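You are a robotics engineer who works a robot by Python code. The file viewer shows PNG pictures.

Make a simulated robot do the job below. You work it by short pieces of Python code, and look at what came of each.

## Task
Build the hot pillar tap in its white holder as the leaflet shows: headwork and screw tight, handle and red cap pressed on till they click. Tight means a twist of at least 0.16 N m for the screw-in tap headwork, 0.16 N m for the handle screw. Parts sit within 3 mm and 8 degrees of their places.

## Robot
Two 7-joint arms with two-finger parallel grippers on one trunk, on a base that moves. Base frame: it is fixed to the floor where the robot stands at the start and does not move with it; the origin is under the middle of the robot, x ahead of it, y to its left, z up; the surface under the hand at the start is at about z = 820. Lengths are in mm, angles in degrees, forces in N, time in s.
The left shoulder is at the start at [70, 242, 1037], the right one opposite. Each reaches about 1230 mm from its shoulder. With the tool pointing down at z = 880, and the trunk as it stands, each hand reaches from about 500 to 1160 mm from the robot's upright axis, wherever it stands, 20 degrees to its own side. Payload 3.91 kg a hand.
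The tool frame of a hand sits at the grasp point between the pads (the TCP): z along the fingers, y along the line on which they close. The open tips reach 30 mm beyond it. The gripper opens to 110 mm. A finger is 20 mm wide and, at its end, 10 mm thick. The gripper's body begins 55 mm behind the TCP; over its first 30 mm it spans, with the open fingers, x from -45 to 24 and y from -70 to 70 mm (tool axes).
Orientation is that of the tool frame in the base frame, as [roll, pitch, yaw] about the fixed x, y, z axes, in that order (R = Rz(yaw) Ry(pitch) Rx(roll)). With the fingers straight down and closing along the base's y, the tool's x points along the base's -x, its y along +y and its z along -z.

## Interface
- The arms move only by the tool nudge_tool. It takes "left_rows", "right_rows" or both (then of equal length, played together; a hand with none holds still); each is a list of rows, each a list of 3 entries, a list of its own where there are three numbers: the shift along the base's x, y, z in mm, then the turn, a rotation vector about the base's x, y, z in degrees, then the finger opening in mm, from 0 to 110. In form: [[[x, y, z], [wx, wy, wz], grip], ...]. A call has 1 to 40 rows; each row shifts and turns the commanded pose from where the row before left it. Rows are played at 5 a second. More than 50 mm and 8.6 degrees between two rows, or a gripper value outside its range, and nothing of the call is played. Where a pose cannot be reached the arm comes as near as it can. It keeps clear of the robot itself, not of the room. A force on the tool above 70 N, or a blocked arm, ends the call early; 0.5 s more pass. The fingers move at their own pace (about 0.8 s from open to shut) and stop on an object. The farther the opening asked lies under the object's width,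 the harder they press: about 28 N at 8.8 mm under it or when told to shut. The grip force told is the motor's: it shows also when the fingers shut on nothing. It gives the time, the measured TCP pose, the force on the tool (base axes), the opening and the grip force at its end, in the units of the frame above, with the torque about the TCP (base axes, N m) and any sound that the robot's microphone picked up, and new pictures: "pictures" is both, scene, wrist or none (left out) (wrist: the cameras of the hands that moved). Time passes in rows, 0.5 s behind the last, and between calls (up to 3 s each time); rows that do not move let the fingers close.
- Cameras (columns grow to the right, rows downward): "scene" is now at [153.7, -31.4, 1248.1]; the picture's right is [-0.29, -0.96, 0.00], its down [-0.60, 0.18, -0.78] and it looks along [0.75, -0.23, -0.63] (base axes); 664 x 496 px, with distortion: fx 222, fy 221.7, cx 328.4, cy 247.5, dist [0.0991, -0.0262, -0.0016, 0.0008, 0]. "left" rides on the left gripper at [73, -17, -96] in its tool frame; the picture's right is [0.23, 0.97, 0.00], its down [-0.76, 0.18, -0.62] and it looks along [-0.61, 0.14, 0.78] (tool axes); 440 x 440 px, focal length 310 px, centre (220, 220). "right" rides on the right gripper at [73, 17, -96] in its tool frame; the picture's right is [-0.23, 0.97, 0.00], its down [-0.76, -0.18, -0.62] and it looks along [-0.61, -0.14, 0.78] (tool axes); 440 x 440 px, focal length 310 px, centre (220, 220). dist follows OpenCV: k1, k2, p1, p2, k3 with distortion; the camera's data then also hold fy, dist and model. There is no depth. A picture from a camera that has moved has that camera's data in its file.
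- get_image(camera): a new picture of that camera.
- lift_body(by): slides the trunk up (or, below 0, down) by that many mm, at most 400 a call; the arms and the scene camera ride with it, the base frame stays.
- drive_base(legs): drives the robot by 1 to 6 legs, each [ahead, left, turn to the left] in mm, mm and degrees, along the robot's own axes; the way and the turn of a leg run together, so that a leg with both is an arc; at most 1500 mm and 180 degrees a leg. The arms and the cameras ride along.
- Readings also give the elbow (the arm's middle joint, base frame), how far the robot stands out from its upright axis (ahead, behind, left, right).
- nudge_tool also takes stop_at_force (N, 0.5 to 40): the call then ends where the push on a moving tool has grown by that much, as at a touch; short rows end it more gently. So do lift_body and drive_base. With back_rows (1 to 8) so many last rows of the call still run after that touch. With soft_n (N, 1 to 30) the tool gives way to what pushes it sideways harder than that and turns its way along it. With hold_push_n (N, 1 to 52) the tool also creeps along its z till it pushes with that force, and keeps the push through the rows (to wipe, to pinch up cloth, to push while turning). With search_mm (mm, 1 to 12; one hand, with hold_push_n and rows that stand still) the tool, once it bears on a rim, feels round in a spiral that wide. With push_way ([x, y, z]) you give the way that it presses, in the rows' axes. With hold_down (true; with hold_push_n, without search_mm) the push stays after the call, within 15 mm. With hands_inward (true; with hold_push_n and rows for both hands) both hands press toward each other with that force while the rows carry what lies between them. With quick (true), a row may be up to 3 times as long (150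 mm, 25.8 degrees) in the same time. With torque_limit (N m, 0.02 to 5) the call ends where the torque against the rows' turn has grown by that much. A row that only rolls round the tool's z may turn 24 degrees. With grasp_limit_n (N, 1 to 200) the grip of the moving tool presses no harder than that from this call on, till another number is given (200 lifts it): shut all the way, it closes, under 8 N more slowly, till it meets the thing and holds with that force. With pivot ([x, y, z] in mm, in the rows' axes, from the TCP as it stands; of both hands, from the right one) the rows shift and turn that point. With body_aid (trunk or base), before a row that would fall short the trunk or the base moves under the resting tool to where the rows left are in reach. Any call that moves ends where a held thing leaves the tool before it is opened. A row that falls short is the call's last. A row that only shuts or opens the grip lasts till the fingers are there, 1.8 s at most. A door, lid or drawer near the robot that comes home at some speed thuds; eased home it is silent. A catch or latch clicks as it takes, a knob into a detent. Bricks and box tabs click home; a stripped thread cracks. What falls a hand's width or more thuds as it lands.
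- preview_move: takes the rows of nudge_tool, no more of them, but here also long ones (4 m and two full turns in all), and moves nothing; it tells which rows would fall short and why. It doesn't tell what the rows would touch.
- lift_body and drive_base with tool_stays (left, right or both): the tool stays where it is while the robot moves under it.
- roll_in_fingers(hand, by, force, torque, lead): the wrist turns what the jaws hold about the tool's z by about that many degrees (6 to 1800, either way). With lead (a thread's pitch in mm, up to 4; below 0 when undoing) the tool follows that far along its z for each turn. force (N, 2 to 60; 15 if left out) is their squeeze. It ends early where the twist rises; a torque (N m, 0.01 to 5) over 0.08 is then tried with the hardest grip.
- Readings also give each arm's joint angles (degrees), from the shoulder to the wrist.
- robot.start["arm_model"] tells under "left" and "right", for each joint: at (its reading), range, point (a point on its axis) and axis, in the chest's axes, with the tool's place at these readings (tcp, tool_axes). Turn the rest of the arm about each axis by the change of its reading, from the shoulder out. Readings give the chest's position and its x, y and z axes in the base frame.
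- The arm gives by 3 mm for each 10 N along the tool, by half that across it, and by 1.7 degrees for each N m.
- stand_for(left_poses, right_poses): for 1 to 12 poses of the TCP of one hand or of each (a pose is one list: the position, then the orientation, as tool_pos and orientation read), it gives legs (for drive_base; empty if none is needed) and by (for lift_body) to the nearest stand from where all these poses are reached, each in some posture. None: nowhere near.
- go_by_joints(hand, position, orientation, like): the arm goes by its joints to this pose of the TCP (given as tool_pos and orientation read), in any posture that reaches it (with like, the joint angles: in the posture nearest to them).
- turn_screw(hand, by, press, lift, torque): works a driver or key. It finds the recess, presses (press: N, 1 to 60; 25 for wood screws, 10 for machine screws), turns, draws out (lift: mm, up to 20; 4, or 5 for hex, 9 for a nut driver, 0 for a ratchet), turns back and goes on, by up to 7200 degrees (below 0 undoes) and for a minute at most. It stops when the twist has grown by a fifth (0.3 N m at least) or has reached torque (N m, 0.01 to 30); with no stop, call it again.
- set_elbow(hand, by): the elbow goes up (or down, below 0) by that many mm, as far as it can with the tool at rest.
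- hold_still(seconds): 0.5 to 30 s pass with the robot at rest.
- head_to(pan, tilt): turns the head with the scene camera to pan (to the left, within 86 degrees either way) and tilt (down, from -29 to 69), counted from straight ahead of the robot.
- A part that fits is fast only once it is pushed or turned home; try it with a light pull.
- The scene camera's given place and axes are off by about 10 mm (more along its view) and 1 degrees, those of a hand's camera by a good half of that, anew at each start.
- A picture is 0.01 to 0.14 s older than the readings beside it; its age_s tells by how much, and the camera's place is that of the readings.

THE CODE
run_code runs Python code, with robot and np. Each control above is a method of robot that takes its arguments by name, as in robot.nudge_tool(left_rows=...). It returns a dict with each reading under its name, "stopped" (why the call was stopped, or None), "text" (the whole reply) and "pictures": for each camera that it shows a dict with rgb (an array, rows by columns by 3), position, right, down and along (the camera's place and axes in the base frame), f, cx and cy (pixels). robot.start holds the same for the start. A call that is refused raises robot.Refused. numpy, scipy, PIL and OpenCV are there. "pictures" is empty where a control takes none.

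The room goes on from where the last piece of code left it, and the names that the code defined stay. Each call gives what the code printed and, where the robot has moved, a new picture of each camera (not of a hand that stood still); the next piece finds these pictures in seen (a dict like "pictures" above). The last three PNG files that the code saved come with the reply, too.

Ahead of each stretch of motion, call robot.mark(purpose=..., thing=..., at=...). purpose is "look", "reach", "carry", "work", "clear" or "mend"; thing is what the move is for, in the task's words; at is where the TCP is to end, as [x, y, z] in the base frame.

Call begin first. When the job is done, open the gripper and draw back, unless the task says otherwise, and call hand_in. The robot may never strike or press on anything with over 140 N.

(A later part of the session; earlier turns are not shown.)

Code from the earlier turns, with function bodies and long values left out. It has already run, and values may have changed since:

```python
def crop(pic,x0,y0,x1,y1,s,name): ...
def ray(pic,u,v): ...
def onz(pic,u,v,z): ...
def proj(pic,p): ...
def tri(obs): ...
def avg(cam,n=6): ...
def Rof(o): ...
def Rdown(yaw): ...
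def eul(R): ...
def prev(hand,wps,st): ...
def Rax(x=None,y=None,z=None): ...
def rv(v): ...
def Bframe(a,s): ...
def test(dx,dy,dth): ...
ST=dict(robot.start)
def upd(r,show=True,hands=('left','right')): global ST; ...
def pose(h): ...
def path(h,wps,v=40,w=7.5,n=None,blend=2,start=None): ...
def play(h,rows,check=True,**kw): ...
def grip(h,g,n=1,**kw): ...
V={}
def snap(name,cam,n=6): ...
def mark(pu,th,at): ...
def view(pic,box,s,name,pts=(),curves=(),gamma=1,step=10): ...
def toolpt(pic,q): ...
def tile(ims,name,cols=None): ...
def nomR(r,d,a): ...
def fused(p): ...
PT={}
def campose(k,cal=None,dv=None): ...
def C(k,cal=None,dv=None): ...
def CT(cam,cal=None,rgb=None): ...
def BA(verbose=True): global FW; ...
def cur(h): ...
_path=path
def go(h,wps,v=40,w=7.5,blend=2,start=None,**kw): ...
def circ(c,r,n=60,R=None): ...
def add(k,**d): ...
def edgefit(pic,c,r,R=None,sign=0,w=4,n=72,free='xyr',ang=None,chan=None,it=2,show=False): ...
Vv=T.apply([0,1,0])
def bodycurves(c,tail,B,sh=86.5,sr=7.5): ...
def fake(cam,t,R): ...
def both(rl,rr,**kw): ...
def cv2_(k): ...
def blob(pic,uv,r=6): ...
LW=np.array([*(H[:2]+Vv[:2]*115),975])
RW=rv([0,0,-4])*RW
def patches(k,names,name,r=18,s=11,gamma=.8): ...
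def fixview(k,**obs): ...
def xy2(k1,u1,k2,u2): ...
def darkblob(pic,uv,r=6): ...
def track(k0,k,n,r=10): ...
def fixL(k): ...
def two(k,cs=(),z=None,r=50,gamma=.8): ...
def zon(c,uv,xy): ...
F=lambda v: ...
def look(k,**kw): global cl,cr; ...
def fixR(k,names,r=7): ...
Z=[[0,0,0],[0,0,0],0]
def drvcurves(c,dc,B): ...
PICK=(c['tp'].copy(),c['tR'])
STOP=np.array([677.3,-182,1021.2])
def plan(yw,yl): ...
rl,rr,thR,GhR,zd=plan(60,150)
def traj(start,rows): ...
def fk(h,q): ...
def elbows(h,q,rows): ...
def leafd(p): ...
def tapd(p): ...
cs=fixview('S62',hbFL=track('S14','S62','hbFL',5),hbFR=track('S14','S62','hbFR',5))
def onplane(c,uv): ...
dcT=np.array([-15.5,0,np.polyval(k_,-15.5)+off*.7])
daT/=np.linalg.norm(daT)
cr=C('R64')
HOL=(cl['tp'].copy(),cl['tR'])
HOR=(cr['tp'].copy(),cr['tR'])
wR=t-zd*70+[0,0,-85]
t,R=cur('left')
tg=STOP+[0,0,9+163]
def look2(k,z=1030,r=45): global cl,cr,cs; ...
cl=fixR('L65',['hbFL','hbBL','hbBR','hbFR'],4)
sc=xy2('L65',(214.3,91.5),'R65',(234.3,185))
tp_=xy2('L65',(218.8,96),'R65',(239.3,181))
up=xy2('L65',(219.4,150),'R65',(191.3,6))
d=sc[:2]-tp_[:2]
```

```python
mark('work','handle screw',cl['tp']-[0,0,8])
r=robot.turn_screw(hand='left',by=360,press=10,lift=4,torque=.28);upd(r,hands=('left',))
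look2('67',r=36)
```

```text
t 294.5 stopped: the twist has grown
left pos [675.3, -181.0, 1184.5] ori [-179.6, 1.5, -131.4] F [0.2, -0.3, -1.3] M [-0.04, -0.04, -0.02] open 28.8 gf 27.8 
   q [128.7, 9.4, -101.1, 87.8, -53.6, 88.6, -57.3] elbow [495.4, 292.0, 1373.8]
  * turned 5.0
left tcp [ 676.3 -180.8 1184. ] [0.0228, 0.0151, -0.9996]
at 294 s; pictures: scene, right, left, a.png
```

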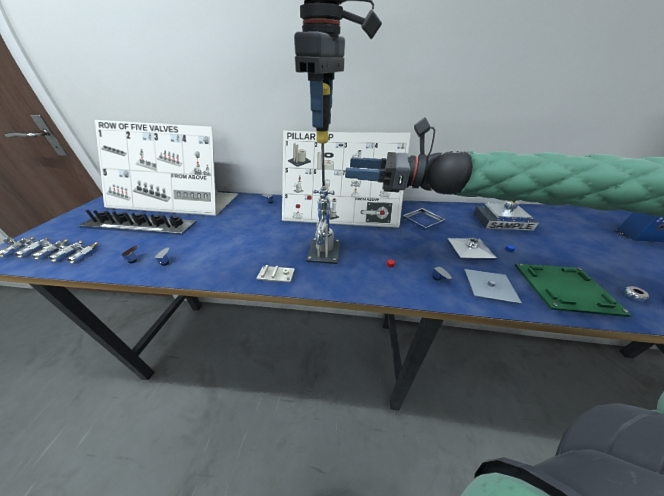

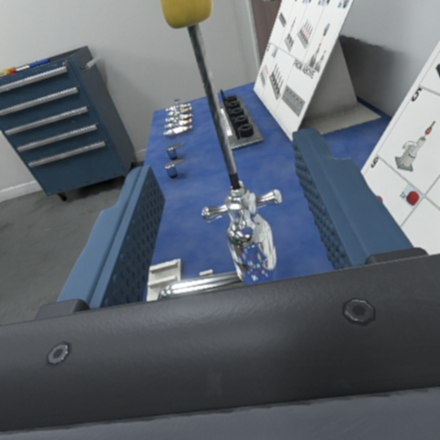

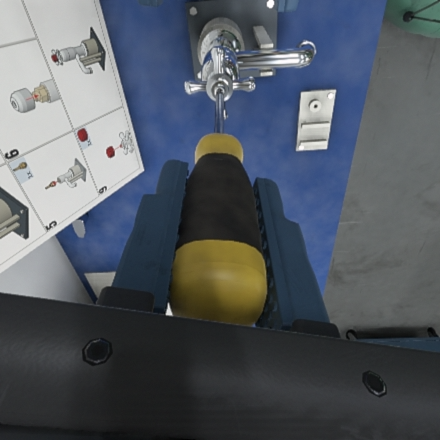

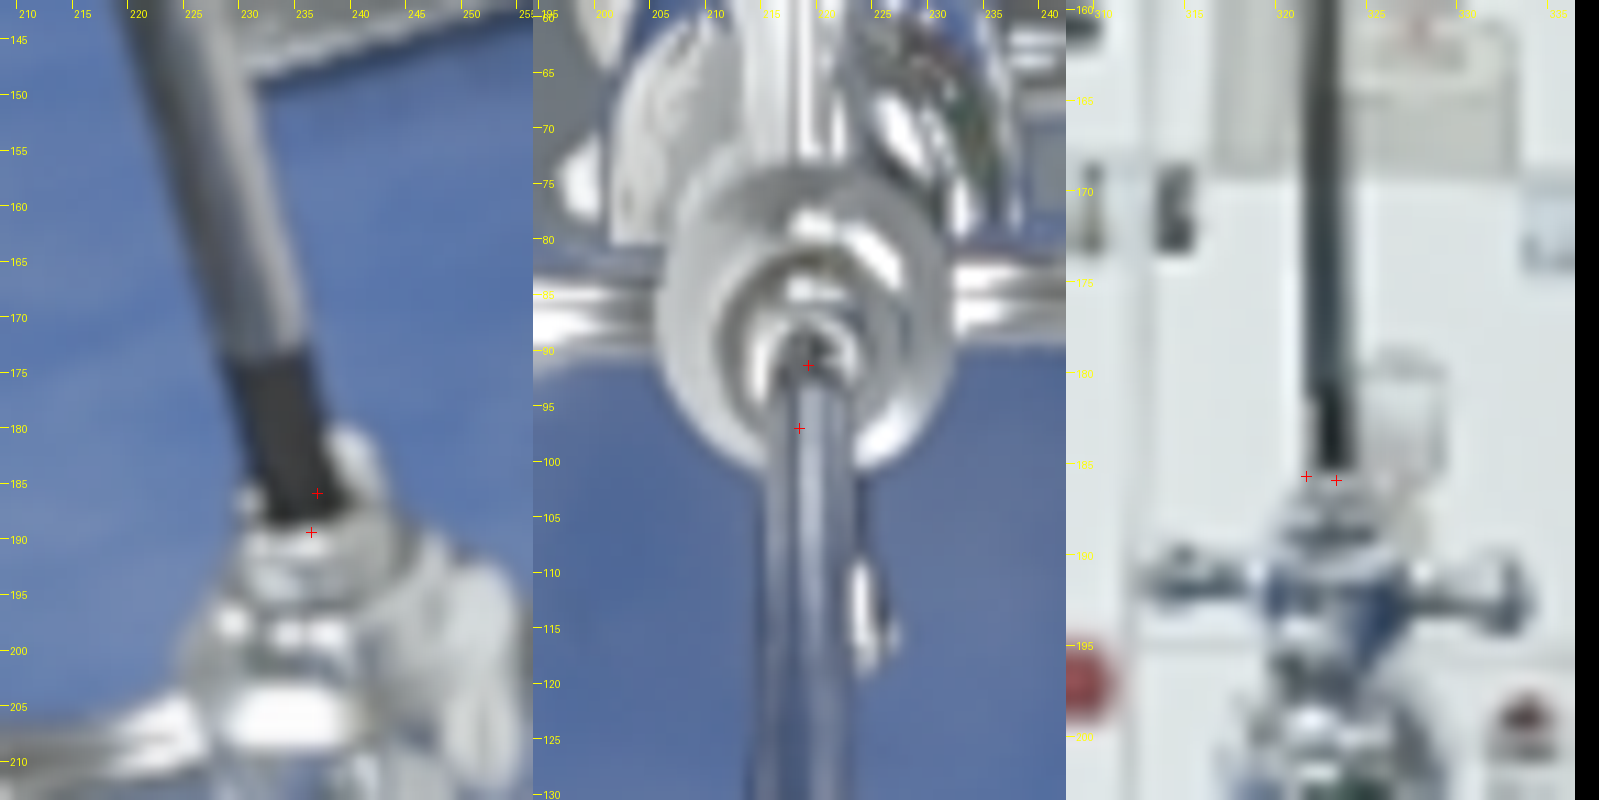

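```python
print(r['text'][-300:])
t,R=cur('left');tr,Rr=cur('right')
mark('carry','screwdriver',HOL[0])
rl=[[[0,0,4],[0,0,0],0],[[0,0,8],[0,0,0],0]]+_path('left',[(HOL[0],HOL[1],None)],w=8,start=(t+[0,0,12],R))
rr=[[[0,0,0],[0,0,0],60]]*(len(rl)-7);rr+=_path('right',[(HOR[0]-zd*55,HOR[1],50),(HOR[0],HOR[1],50)],v=15,blend=3,start=(tr,Rr))
rl+=[Z]*(len(rr)-len(rl))
both(rl,rr)
snap('L68','left');snap('R68','right');cr=C('R68');cl=C('L68');print(cr['tp']-HOR[0],cl['tp']-HOL[0])
i1=view(V['R64'],(130,100,300,300),4,'b.png',gamma=.7);i2=view(V['R68'],(130,100,300,300),4,'b.png',gamma=.7);i3=view(V['L64'],(150,80,320,280),4,'b.png',gamma=.7);i4=view(V['L68'],(150,80,320,280),4,'b.png',gamma=.7);tile([i1,i2,i3,i4],'b.png',2)
```

```text
avel left (down, up): [-485.0, 455.0]
robot x, y, heading: [-0.3, 1.4, -0.1]
stands out: [733.0, 270.0, 369.0, 865.0]
chest position: [8.2, -5.0, 1039.4]
chest axes: [[1.0, 0.0, -0.008], [0.0, 1.0, 0.0044], [0.008, -0.0044, 1.0]]
head pan, tilt: [-17.0, 38.3]
turned: 5.0
stopped: the twist has grown
t 299.6 stopped: None
left pos [679.4, -178.7, 1204.6] ori [178.5, 0.6, -30.2] F [0.2, 0.2, -1.2] M [-0.04, 0.0, 0.04] open 28.8 gf 28.1 
   q [142.8, 4.7, -119.4, 85.7, -33.3, 79.0, 30.5] elbow [411.9, 252.2, 1458.8]
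right pos [668.1, -198.1, 1155.1] ori [-78.2, -89.6, -41.9] F [-0.8, 0.3, -0.2] M [0.0, -0.01, 0.0] open 50.6 gf 0.0 
   q [-50.3, 109.4, 60.5, 128.2, 25.0, 6.0, -100.1] elbow [242.7, -742.6, 1161.1]
  * left joints allow a turn about the tool's z of [220.0, -160.0]
  * right joints allow a turn about the tool's z of [320.0, -130.0]
[-0.9  1.1 -0.4] [0.4 0.1 1.7]
at 300 s; pictures: scene, right, left, b.png
```

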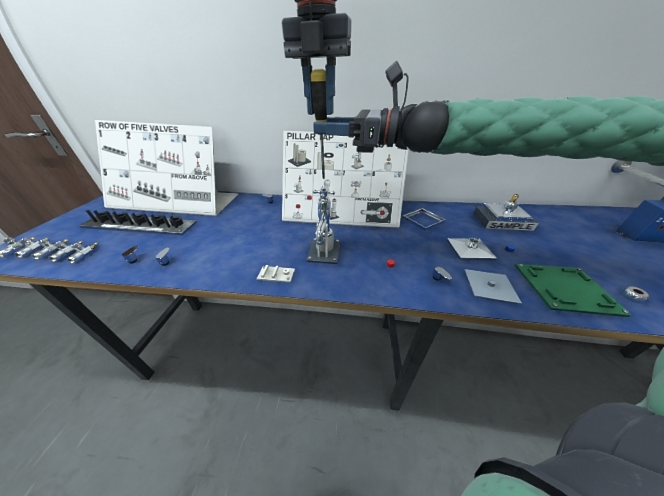

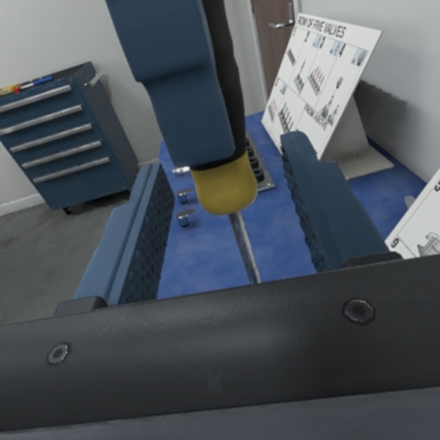

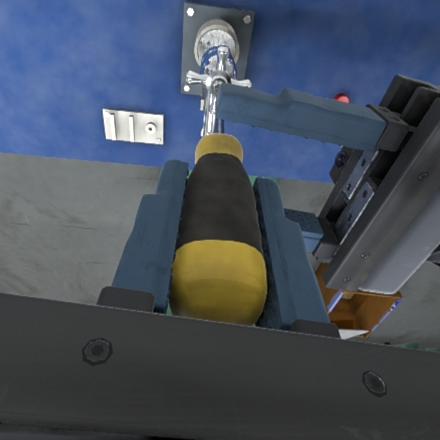

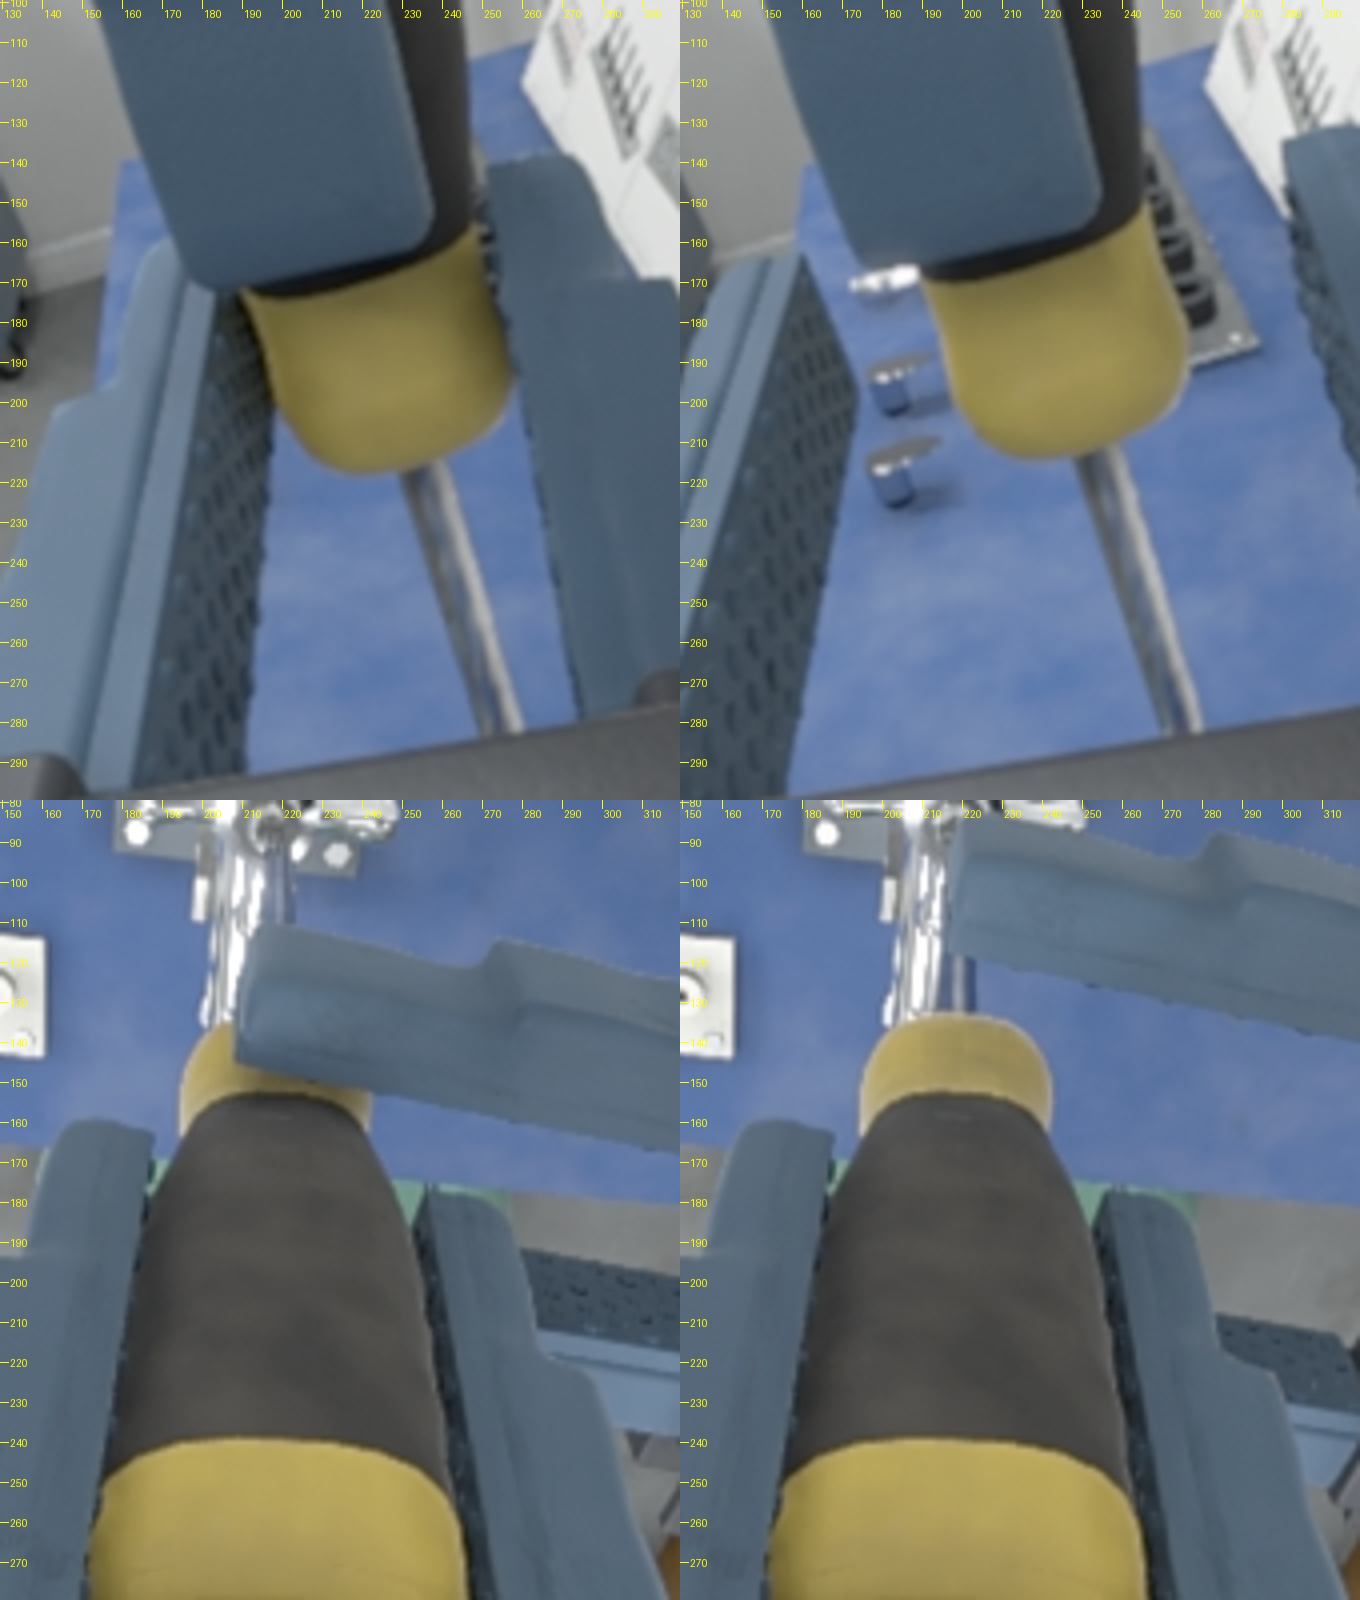

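```python
r=play('right',[[[0,0,1.5],[0,0,0],50],[[0,0,0],[0,0,0],0]],check=False)
if 24<ST['right_opening']<29 and ST['right_grip_force']>20:
    t,R=cur('left');up_=t-R.apply([0,0,100])
    mark('clear','screwdriver',up_);grip('left',50)
    go('left',[(up_,None,None)],v=35,start=(t,R))
    snap('R69','right');snap('S69','scene')
    tr,Rr=cur('right');tl,Rl=cur('left')
    mid=Rax(x=[0,-.7,.7],z=[.85,-.25,-.45])
    wr=[(tr-zd*110,rv([0,0,-20])*Rr,None),([640,-360,1100],mid,None),(PICK[0]+[-10,0,110],PICK[1],None),(PICK[0]+[0,0,10],None,None)]
    LW2=LW+[0,0,30]
    wl=[([705,-70,1270],Rdown(105)*rv([0,-20,0]),70),(LW2+Vv*25+[0,0,90],RW,None),(LW2,None,None)]
    n=max(len(_path('right',wr,w=8,blend=4,start=(tr,Rr))),len(_path('left',wl,w=8,blend=4,start=(tl,Rl))))
    rr=_path('right',wr,w=8,n=n,blend=4,start=(tr,Rr));rl=_path('left',wl,w=8,n=n,blend=4,start=(tl,Rl))
    print(n,robot.preview_move(left_rows=rl,right_rows=rr)['text'])
    TR=traj((tr,Rr),rr);TL=traj((tl,Rl),rl);ER=elbows('right',ST['right_joint angles'],rr);EL=elbows('left',ST['left_joint angles'],rl)
    print(min(tapd(t+R.apply(dcT+daT*101)) for t,R in TR),min(leafd(t+R.apply(dcT+daT*101)) for t,R in TR),min(tapd(t+R.apply([0,s*50,30])) for t,R in TL for s in (1,-1)),min(e[0][2] for e in ER),min(e[0][2] for e in EL))
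```

```text
t 300.5 stopped: None
right pos [668.7, -198.9, 1157.1] ori [-111.1, -89.6, -8.9] F [-0.8, -0.1, 1.6] M [-0.07, 0.1, 0.06] open 26.4 gf 28.1 
   q [-49.3, 109.6, 59.6, 128.1, 24.7, 6.1, -99.7] elbow [242.2, -738.8, 1165.6]
  * right joints allow a turn about the tool's z of [320.0, -130.0]
t 301.3 stopped: None
left pos [679.1, -177.8, 1205.4] ori [178.2, 0.5, -30.1] F [0.4, 0.1, -0.7] M [-0.01, 0.0, 0.0] open 49.9 gf 0.0 
   q [142.7, 4.9, -119.3, 85.6, -33.2, 78.9, 30.4] elbow [413.6, 257.1, 1459.0]
  * left_mean force [-0.01, -0.47, -0.82]
  * right_mean force [0.11, 0.29, 0.87]
  * left joints allow a turn about the tool's z of [220.0, -160.0]
t 302.7 stopped: None
left pos [682.3, -176.7, 1304.5] ori [178.2, 0.4, -30.1] F [-0.2, -0.3, -1.1] M [0.02, 0.0, 0.01] open 49.9 gf 0.0 
   q [145.0, 4.1, -116.8, 76.5, -30.9, 88.5, 27.9] elbow [395.1, 246.6, 1473.1]
  * left joints allow a turn about the tool's z of [220.0, -160.0]
28 every row is in reach
18.44493604078025 60.012564323231466 64.549503463264 1105.830107011876 944.5829850008515
at 303 s; pictures: scene, right, left
```

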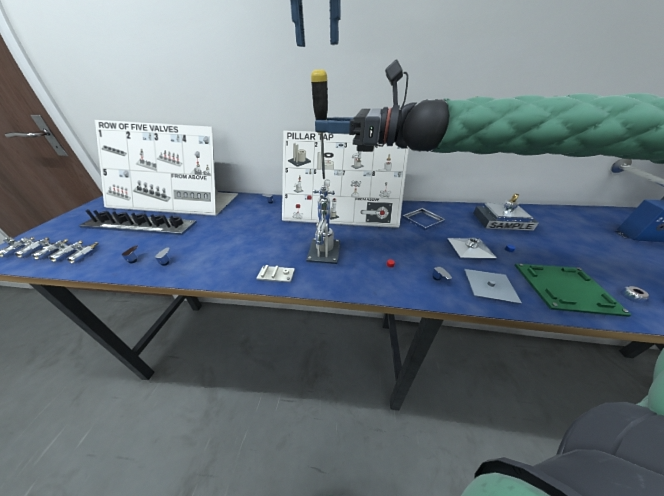

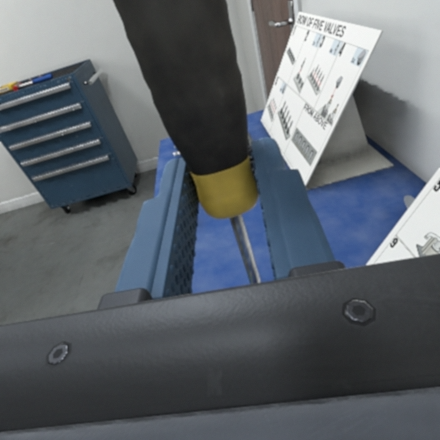

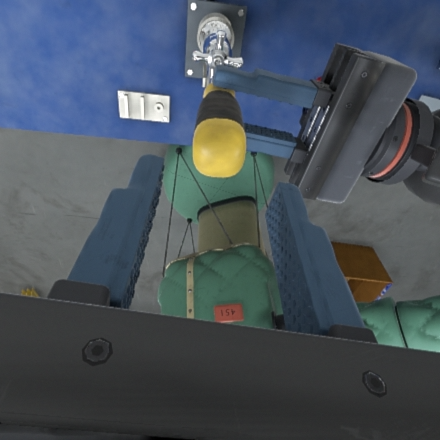

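```python
mark('carry','screwdriver',PICK[0])
both(rl,rr)
t,R=cur('right');print(t,PICK[0])
r=play('right',[[[0,0,-3],[0,0,0],0]]*2+[[[0,0,-1.5],[0,0,0],0]]*6,stop_at_force=3)
snap('L70','left');snap('R70','right');print(fused(V['R70'])[0])
# the cap, from pictures already taken
CP=PT['cap'].copy();print(CP)
ims=[]
for k in ('R41','R42','R26'):
    c=C(k);u,v=proj(c,CP).astype(int);ims.append(view(V[k],(max(u-45,0),v-50,max(u-45,0)+95,v+45),5.5,'a.png',curves=[proj(c,circ(CP,10.5)),proj(c,circ([*CP[:2],821.3],10.5))]))
tile(ims,'a.png')
```

```text
t 308.9 stopped: None
left pos [720.5, -76.1, 1005.1] ori [79.5, -89.5, -17.3] F [0.4, -0.9, 0.5] M [0.01, 0.0, 0.01] open 69.9 gf 0.0 
   q [78.1, 33.6, -76.6, 96.8, -14.3, 56.7, -80.7] elbow [533.6, 510.7, 950.1]
right pos [659.2, -371.1, 862.8] ori [-179.8, -5.1, -123.8] F [-1.3, 1.3, 1.1] M [-0.02, -0.02, 0.04] open 26.4 gf 27.8 
   q [-50.7, 121.0, 43.8, 118.2, 100.8, -76.4, -6.5] elbow [321.9, -692.1, 1212.1]
  * left joints allow a turn about the tool's z of [130.0, -300.0]
  * right joints allow a turn about the tool's z of [190.0, -160.0]
[ 659.9 -370.9  862.8] [ 659.5 -373.   854.7]
t 310.6 stopped: stopped in row 6 (right hand): the force on the tool changed by as much as was asked; the commanded pose now lies on the row's line, as far along as the tool got
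right pos [659.7, -371.8, 854.1] ori [-179.8, -5.0, -123.8] F [-1.4, 0.1, -0.1] M [0.03, -0.02, 0.0] open 26.4 gf 28.2 
   q [-48.7, 122.8, 39.7, 118.2, 101.6, -73.2, -6.8] elbow [325.8, -681.2, 1225.3]
  * right joints allow a turn about the tool's z of [190.0, -160.0]
  * stopped in row 6 (right hand) the force on the tool changed by as much as was asked; the commanded pose now lies on the row's line, as far along as the tool got
[ 659.9 -371.9  853.9]
[ 548.6 -338.1  831.9]
at 311 s; pictures: scene, right, left, a.png
```

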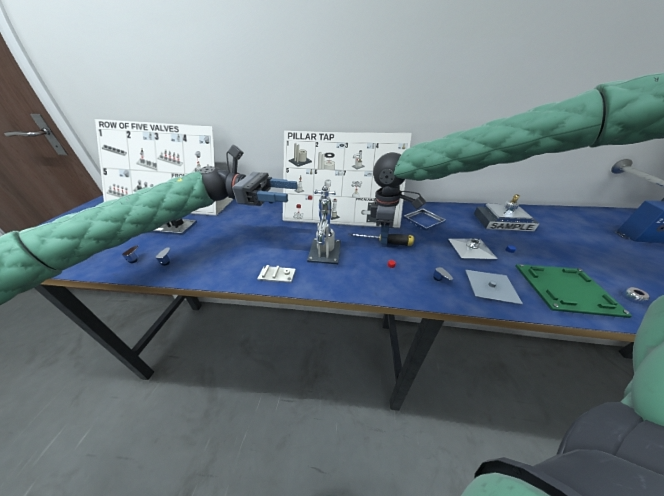

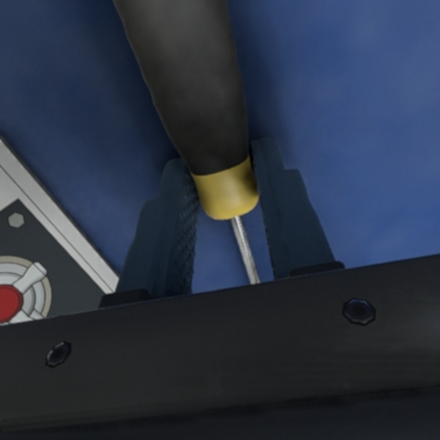

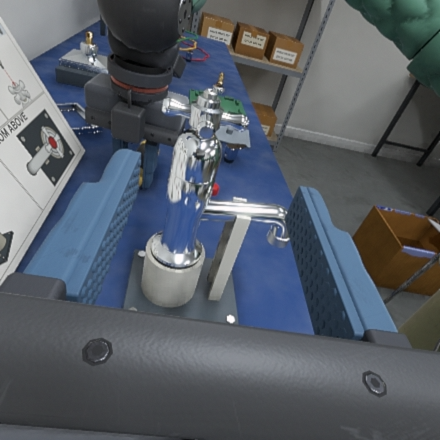

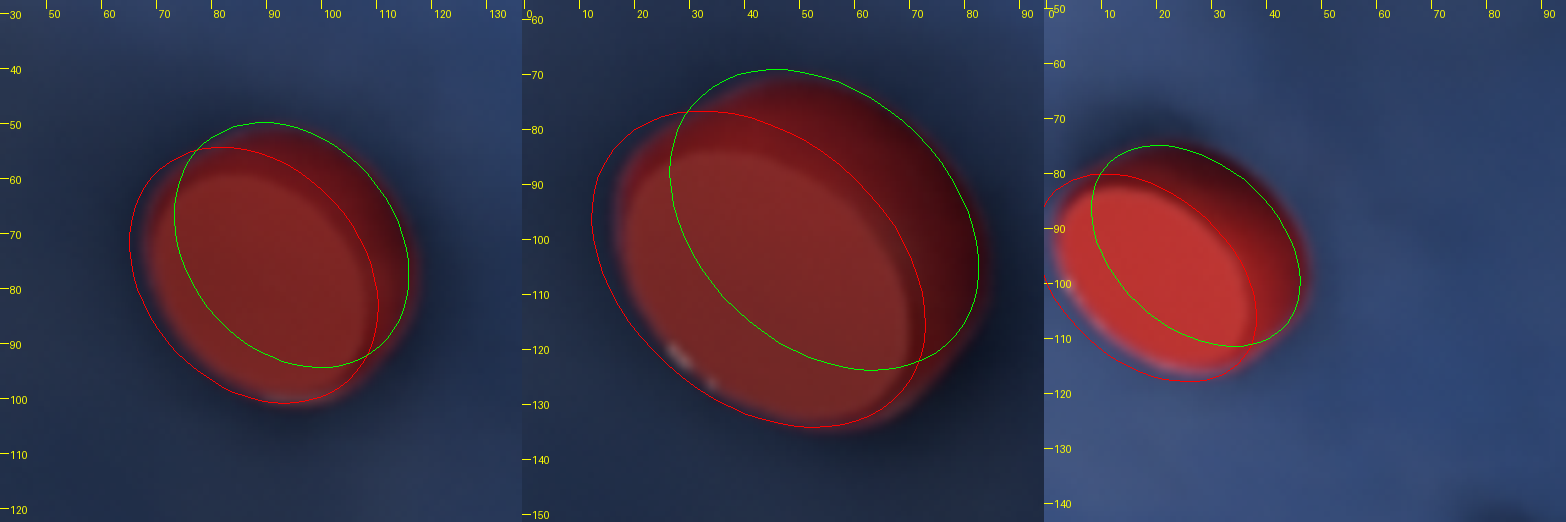

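```python
CP=np.array([549.2,-337.3,832]);t,R=cur('right')
mark('clear','screwdriver',t+[0,0,45]);grip('right',44)
mark('reach','red cap',[CP[0],CP[1],854])
go('right',[(t+[0,0,50],None,44),([CP[0]+10,CP[1]-3,900],Rdown(23),38),([CP[0],CP[1],880],Rdown(21),38)],v=30,blend=1.2)
snap('L71','left');p=snap('R71','right');c=C('R71')
x=edgefit(c,[*CP[:2],827],10.6,free='xyr',sign=-1,chan=[1,0,-1],w=5,it=3)
view(p,(170,100,280,200),8,'a.png',curves=[proj(c,circ([*x[:2],832],9.3)),proj(c,circ([*x[:2],821.3],10.4))])
```

```text
t 311.2 stopped: None
right pos [659.5, -372.3, 854.3] ori [-179.9, -5.0, -123.7] F [0.6, 0.0, 0.2] M [0.01, -0.01, -0.01] open 44.5 gf 0.0 
   q [-48.7, 122.7, 39.7, 118.1, 101.7, -73.3, -6.9] elbow [322.6, -683.3, 1225.0]
  * left_mean force [0.19, -0.05, -0.06]
  * right_mean force [0.34, -0.26, -0.16]
  * right joints allow a turn about the tool's z of [190.0, -160.0]
t 313.4 stopped: None
right pos [548.0, -336.8, 880.0] ori [-179.7, 0.0, -159.2] F [0.1, 0.6, -0.6] M [0.01, -0.04, 0.01] open 38.5 gf 0.2 
   q [-38.8, 115.8, 36.0, 133.7, 100.1, -72.4, 37.4] elbow [252.3, -719.6, 1219.6]
  * right joints allow a turn about the tool's z of [150.0, -210.0]
fit [548.68, -337.6, 827.0, 12.12] med res 1.04
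at 313 s; pictures: scene, right, a.png
```

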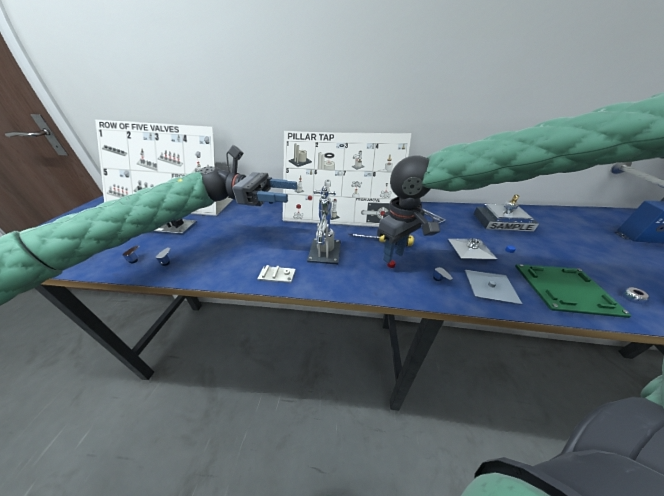

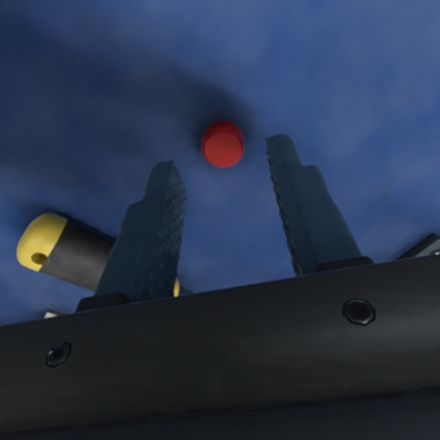

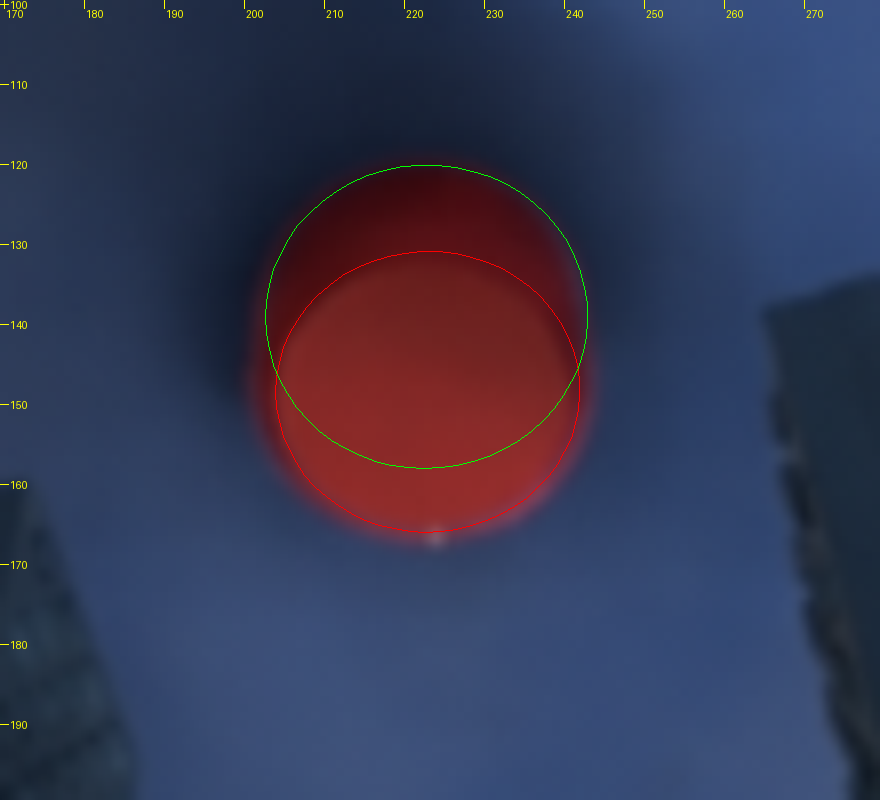

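```python
CP[:2]=[548.9,-337.7]
go('right',[([CP[0],CP[1],854],Rdown(21),38)],v=15,start=(c['tp'],c['tR']))
p=snap('R72','right');c=C('R72')
def capfit(c):
    a=edgefit(c,[*CP[:2],821.5],10.4,free='xy',sign=-1,chan=[1,0,-1],w=6,it=3,ang=[(190,350)]);b=edgefit(c,[*CP[:2],831],10.4,free='xy',sign=-1,chan=[1,0,-1],w=6,it=3,ang=[(10,170)])
    return c['tR'].inv().apply((a[:3]+b[:3])/2-c['tp'])
e=capfit(c);print(e,c['tp'])
if np.abs(e[:2]).max()<3:
    r=play('right',[[F(c['tR'].apply([e[0]*.8,e[1]*.8,0])),[0,0,0],38],[[0,0,0],[0,0,0],0]])
    p=snap('R73','right');c=C('R73');GC=c['tR'];print(c['tp'])
view(p,(170,110,280,210),8,'a.png',gamma=.7,curves=[proj(CT('right'),circ([0,0,22],9.3)),proj(CT('right'),circ([0,0,32.7],10.4))])
```

```text
t 314.6 stopped: None
right pos [548.8, -337.1, 853.4] ori [179.9, 0.4, -159.1] F [0.0, 0.4, -0.4] M [0.02, 0.0, -0.04] open 38.5 gf 0.1 
   q [-41.7, 115.7, 35.5, 133.8, 97.2, -70.2, 38.0] elbow [259.2, -719.5, 1210.5]
  * right joints allow a turn about the tool's z of [150.0, -210.0]
fit [548.66, -338.1, 821.5, 10.4] med res 0.1
fit [548.71, -337.98, 831.0, 10.4] med res 0.37
[ 0.7 -0.  27.7] [ 549.2 -337.9  853.9]
t 315.5 stopped: None
right pos [546.2, -339.2, 854.7] ori [179.8, 0.4, -159.1] F [0.2, -0.7, 0.4] M [0.0, -0.06, 0.01] open 20.0 gf 28.1 
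   q [-41.6, 115.5, 35.4, 133.9, 97.3, -70.2, 37.9] elbow [261.2, -722.0, 1209.6]
  * right joints allow a turn about the tool's z of [150.0, -210.0]
[ 547.  -339.2  853.8]
at 316 s; pictures: scene, right, a.png
```

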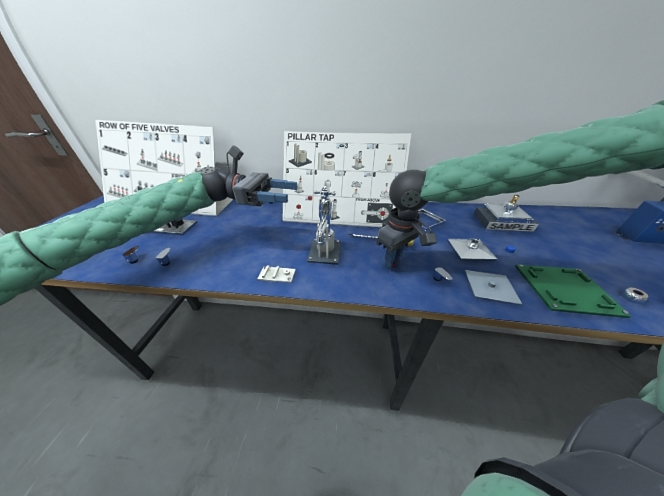

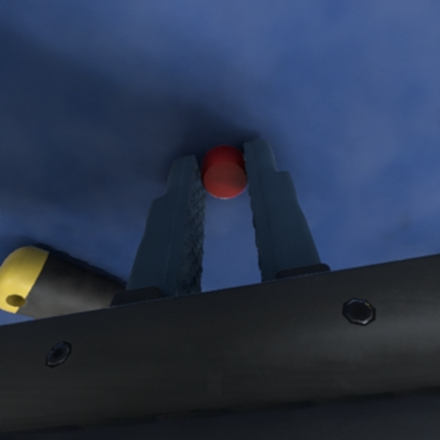

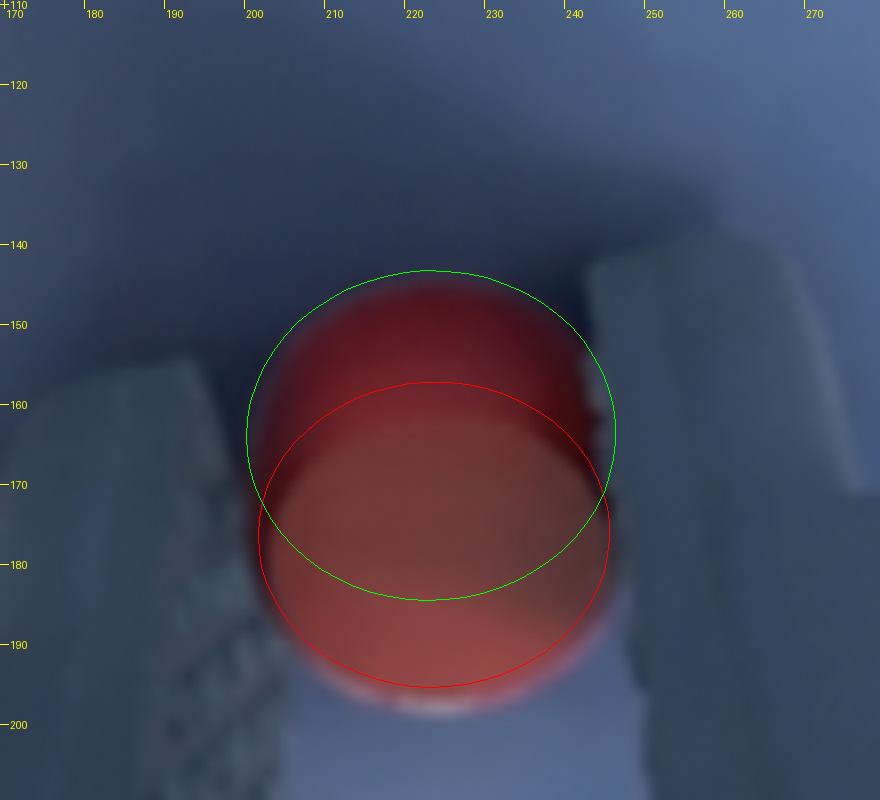

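```python
mark('carry','red cap',[676,-182,1045])
t=c['tp'];tg=np.array([677,-181.5,1062])-GC.apply([-1.2,0,0])
go('right',[(t+[0,0,60],None,None),([620,-250,1075],None,None),(tg+[0,0,14],GC,None),(tg,None,None)],blend=2.2)
def look(k,**kw):
    global cl,cr
    snap('L'+k,'left');snap('R'+k,'right');cl=C('L'+k);cr=C('R'+k);print('right tcp',cr['tp'],np.round(cr['tR'].apply([0,0,1]),4).tolist())
    two(k,**kw)
look('74',z=1022,r=45)
```

```text
t 318.2 stopped: None
right pos [676.5, -180.8, 1062.2] ori [179.9, -0.1, -159.1] F [0.1, 0.8, -0.4] M [0.02, 0.01, 0.01] open 20.0 gf 28.5 
   q [-39.7, 139.9, 51.7, 113.1, 123.2, -76.0, 35.1] elbow [361.9, -571.2, 1359.3]
  * right joints allow a turn about the tool's z of [140.0, -210.0]
right tcp [ 676.6 -181.7 1061.8] [-0.0022, 0.0018, -1.0]
at 318 s; pictures: scene, right, a.png
```

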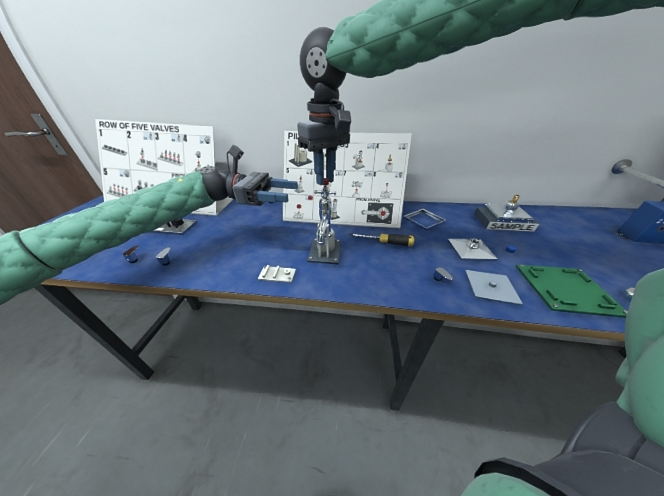

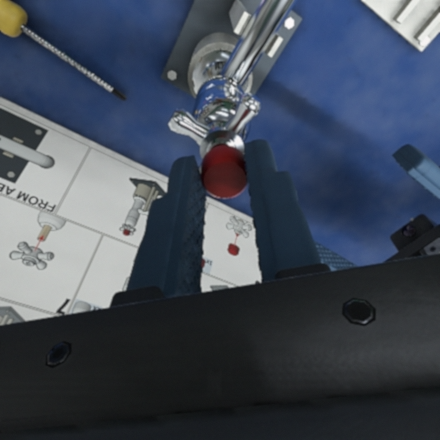

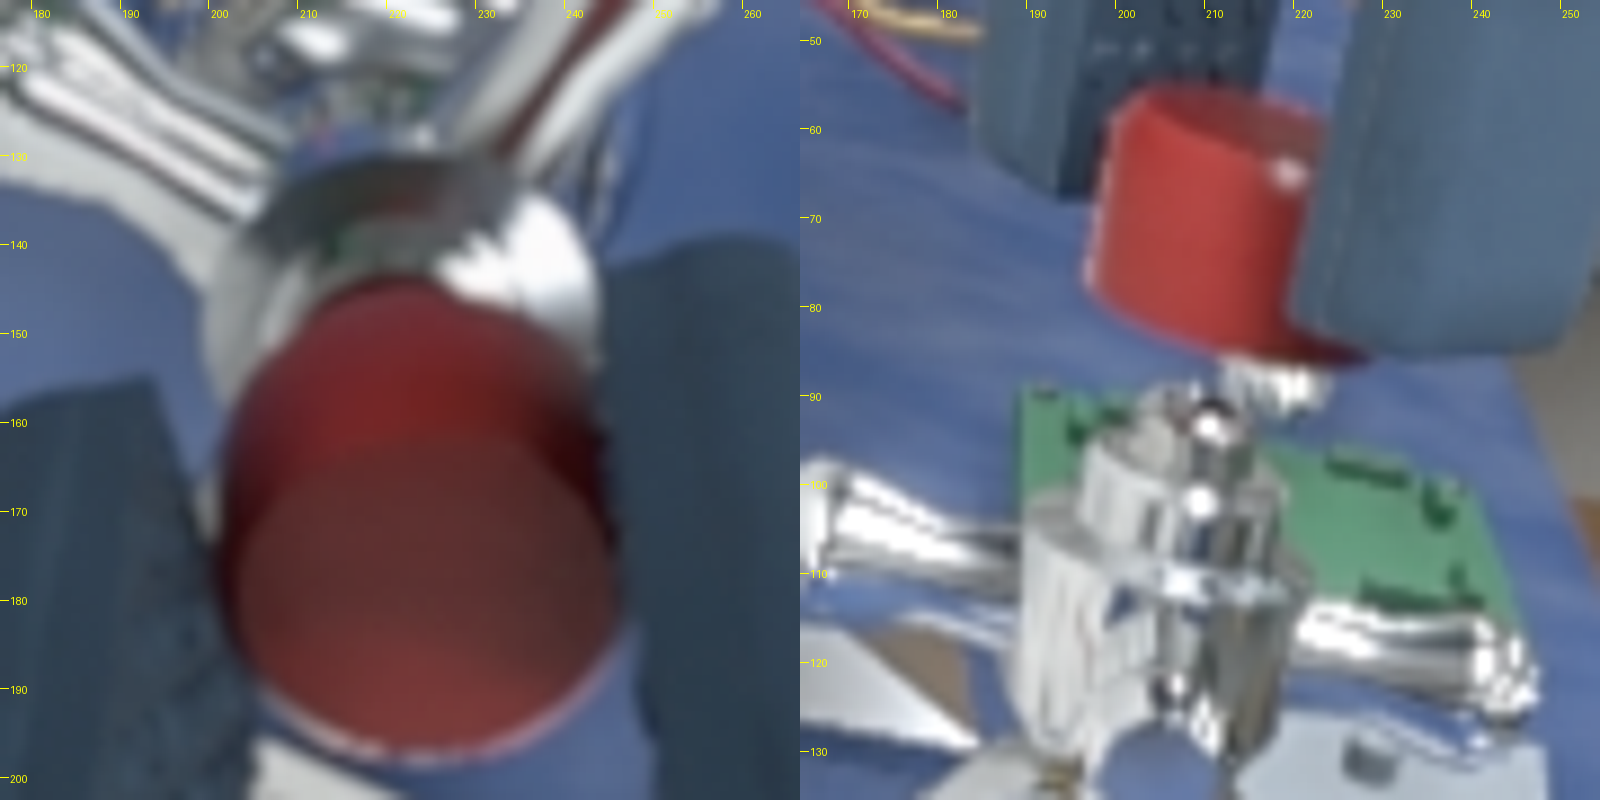

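```python
b=xy2('L74',(208,97.7),'R74',(221.7,150));k=xy2('L74',(212.6,81),'R74',(223.7,176));print(b,k)
d=b[:2]-k[:2];print(d)
r=play('right',[[F([d[0],d[1],-3]),[0,0,0],0],[[0,0,-4],[0,0,0],0],[[0,0,-2.5],[0,0,0],0],Z])
look('75',z=1018,r=45)
```

```text
[ 677.8 -182.  1018.  1011.6] [ 677.4 -181.5 1028.7 1037.4]
[ 0.4 -0.5]
t 319.2 stopped: None
right pos [677.6, -181.7, 1052.8] ori [179.9, -0.1, -159.1] F [-0.5, -0.2, 0.4] M [-0.01, -0.02, 0.01] open 20.0 gf 27.9 
   q [-40.3, 140.0, 51.2, 113.3, 122.7, -75.2, 35.2] elbow [368.6, -568.1, 1356.9]
  * right joints allow a turn about the tool's z of [140.0, -210.0]
right tcp [ 678.1 -182.1 1052.8] [-0.0017, 0.0007, -1.0]
at 319 s; pictures: scene, right, a.png
```

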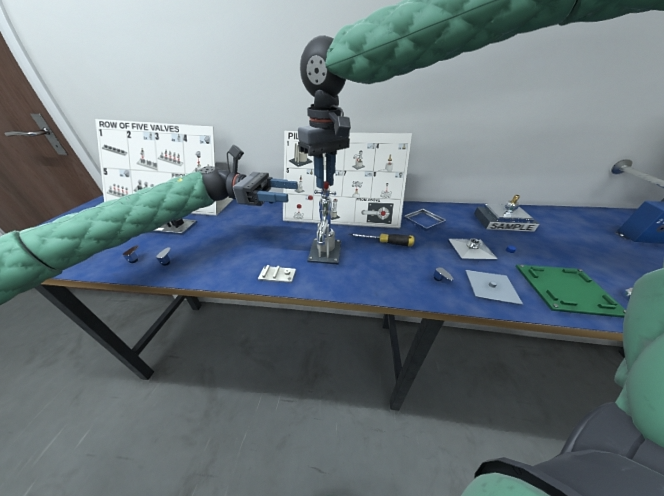

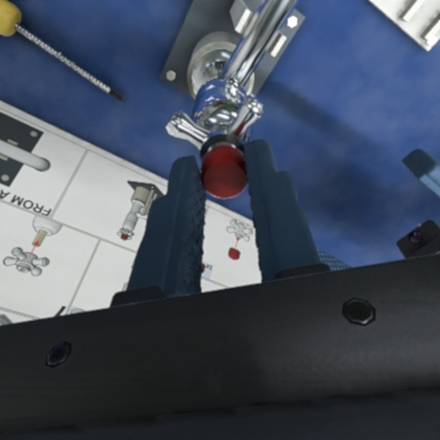

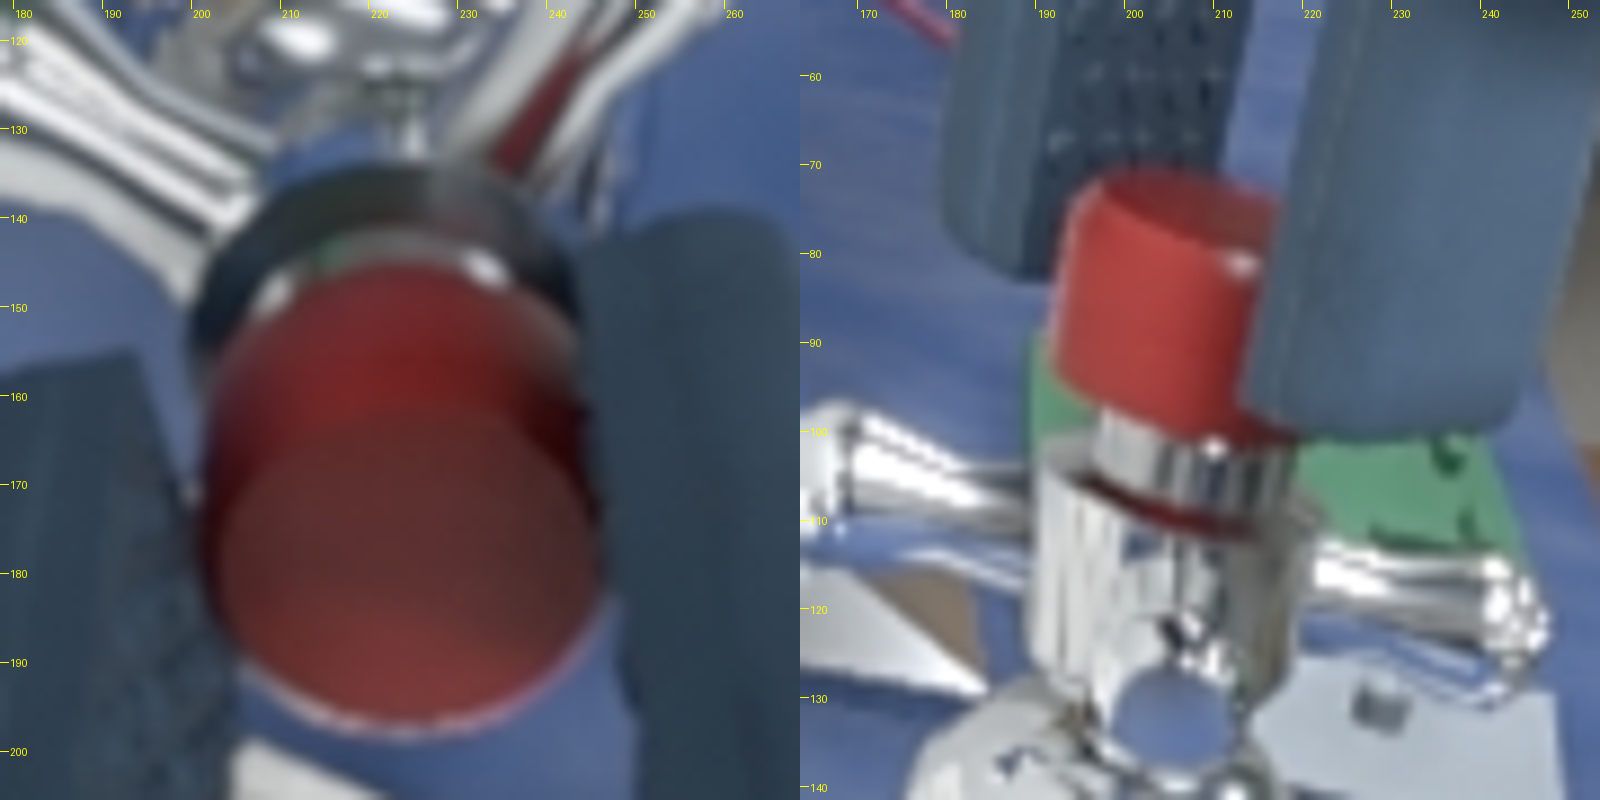

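```python
mark('work','red cap',[677.5,-182,1045])
r=play('right',[[[0,0,-1.5],[0,0,0],0]]*10,stop_at_force=10)
look('76',z=1018,r=45)
```

```text
t 321.3 stopped: stopped in row 8 (right hand): the force on the tool changed by as much as was asked; the commanded pose now lies on the row's line, as far along as the tool got
right pos [677.3, -181.5, 1047.2] ori [180.0, -0.2, -159.1] F [-0.9, -0.6, 0.3] M [-0.07, 0.01, 0.01] open 20.0 gf 27.9 
   q [-40.5, 140.1, 50.9, 113.5, 122.4, -74.8, 35.3] elbow [368.3, -569.3, 1353.0]
  * right joints allow a turn about the tool's z of [140.0, -210.0]
  * heard snap
  * stopped in row 8 (right hand) the force on the tool changed by as much as was asked; the commanded pose now lies on the row's line, as far along as the tool got
right tcp [ 677.5 -181.8 1047. ] [-0.0035, -0.0007, -1.0]
at 321 s; pictures: scene, right, a.png
```

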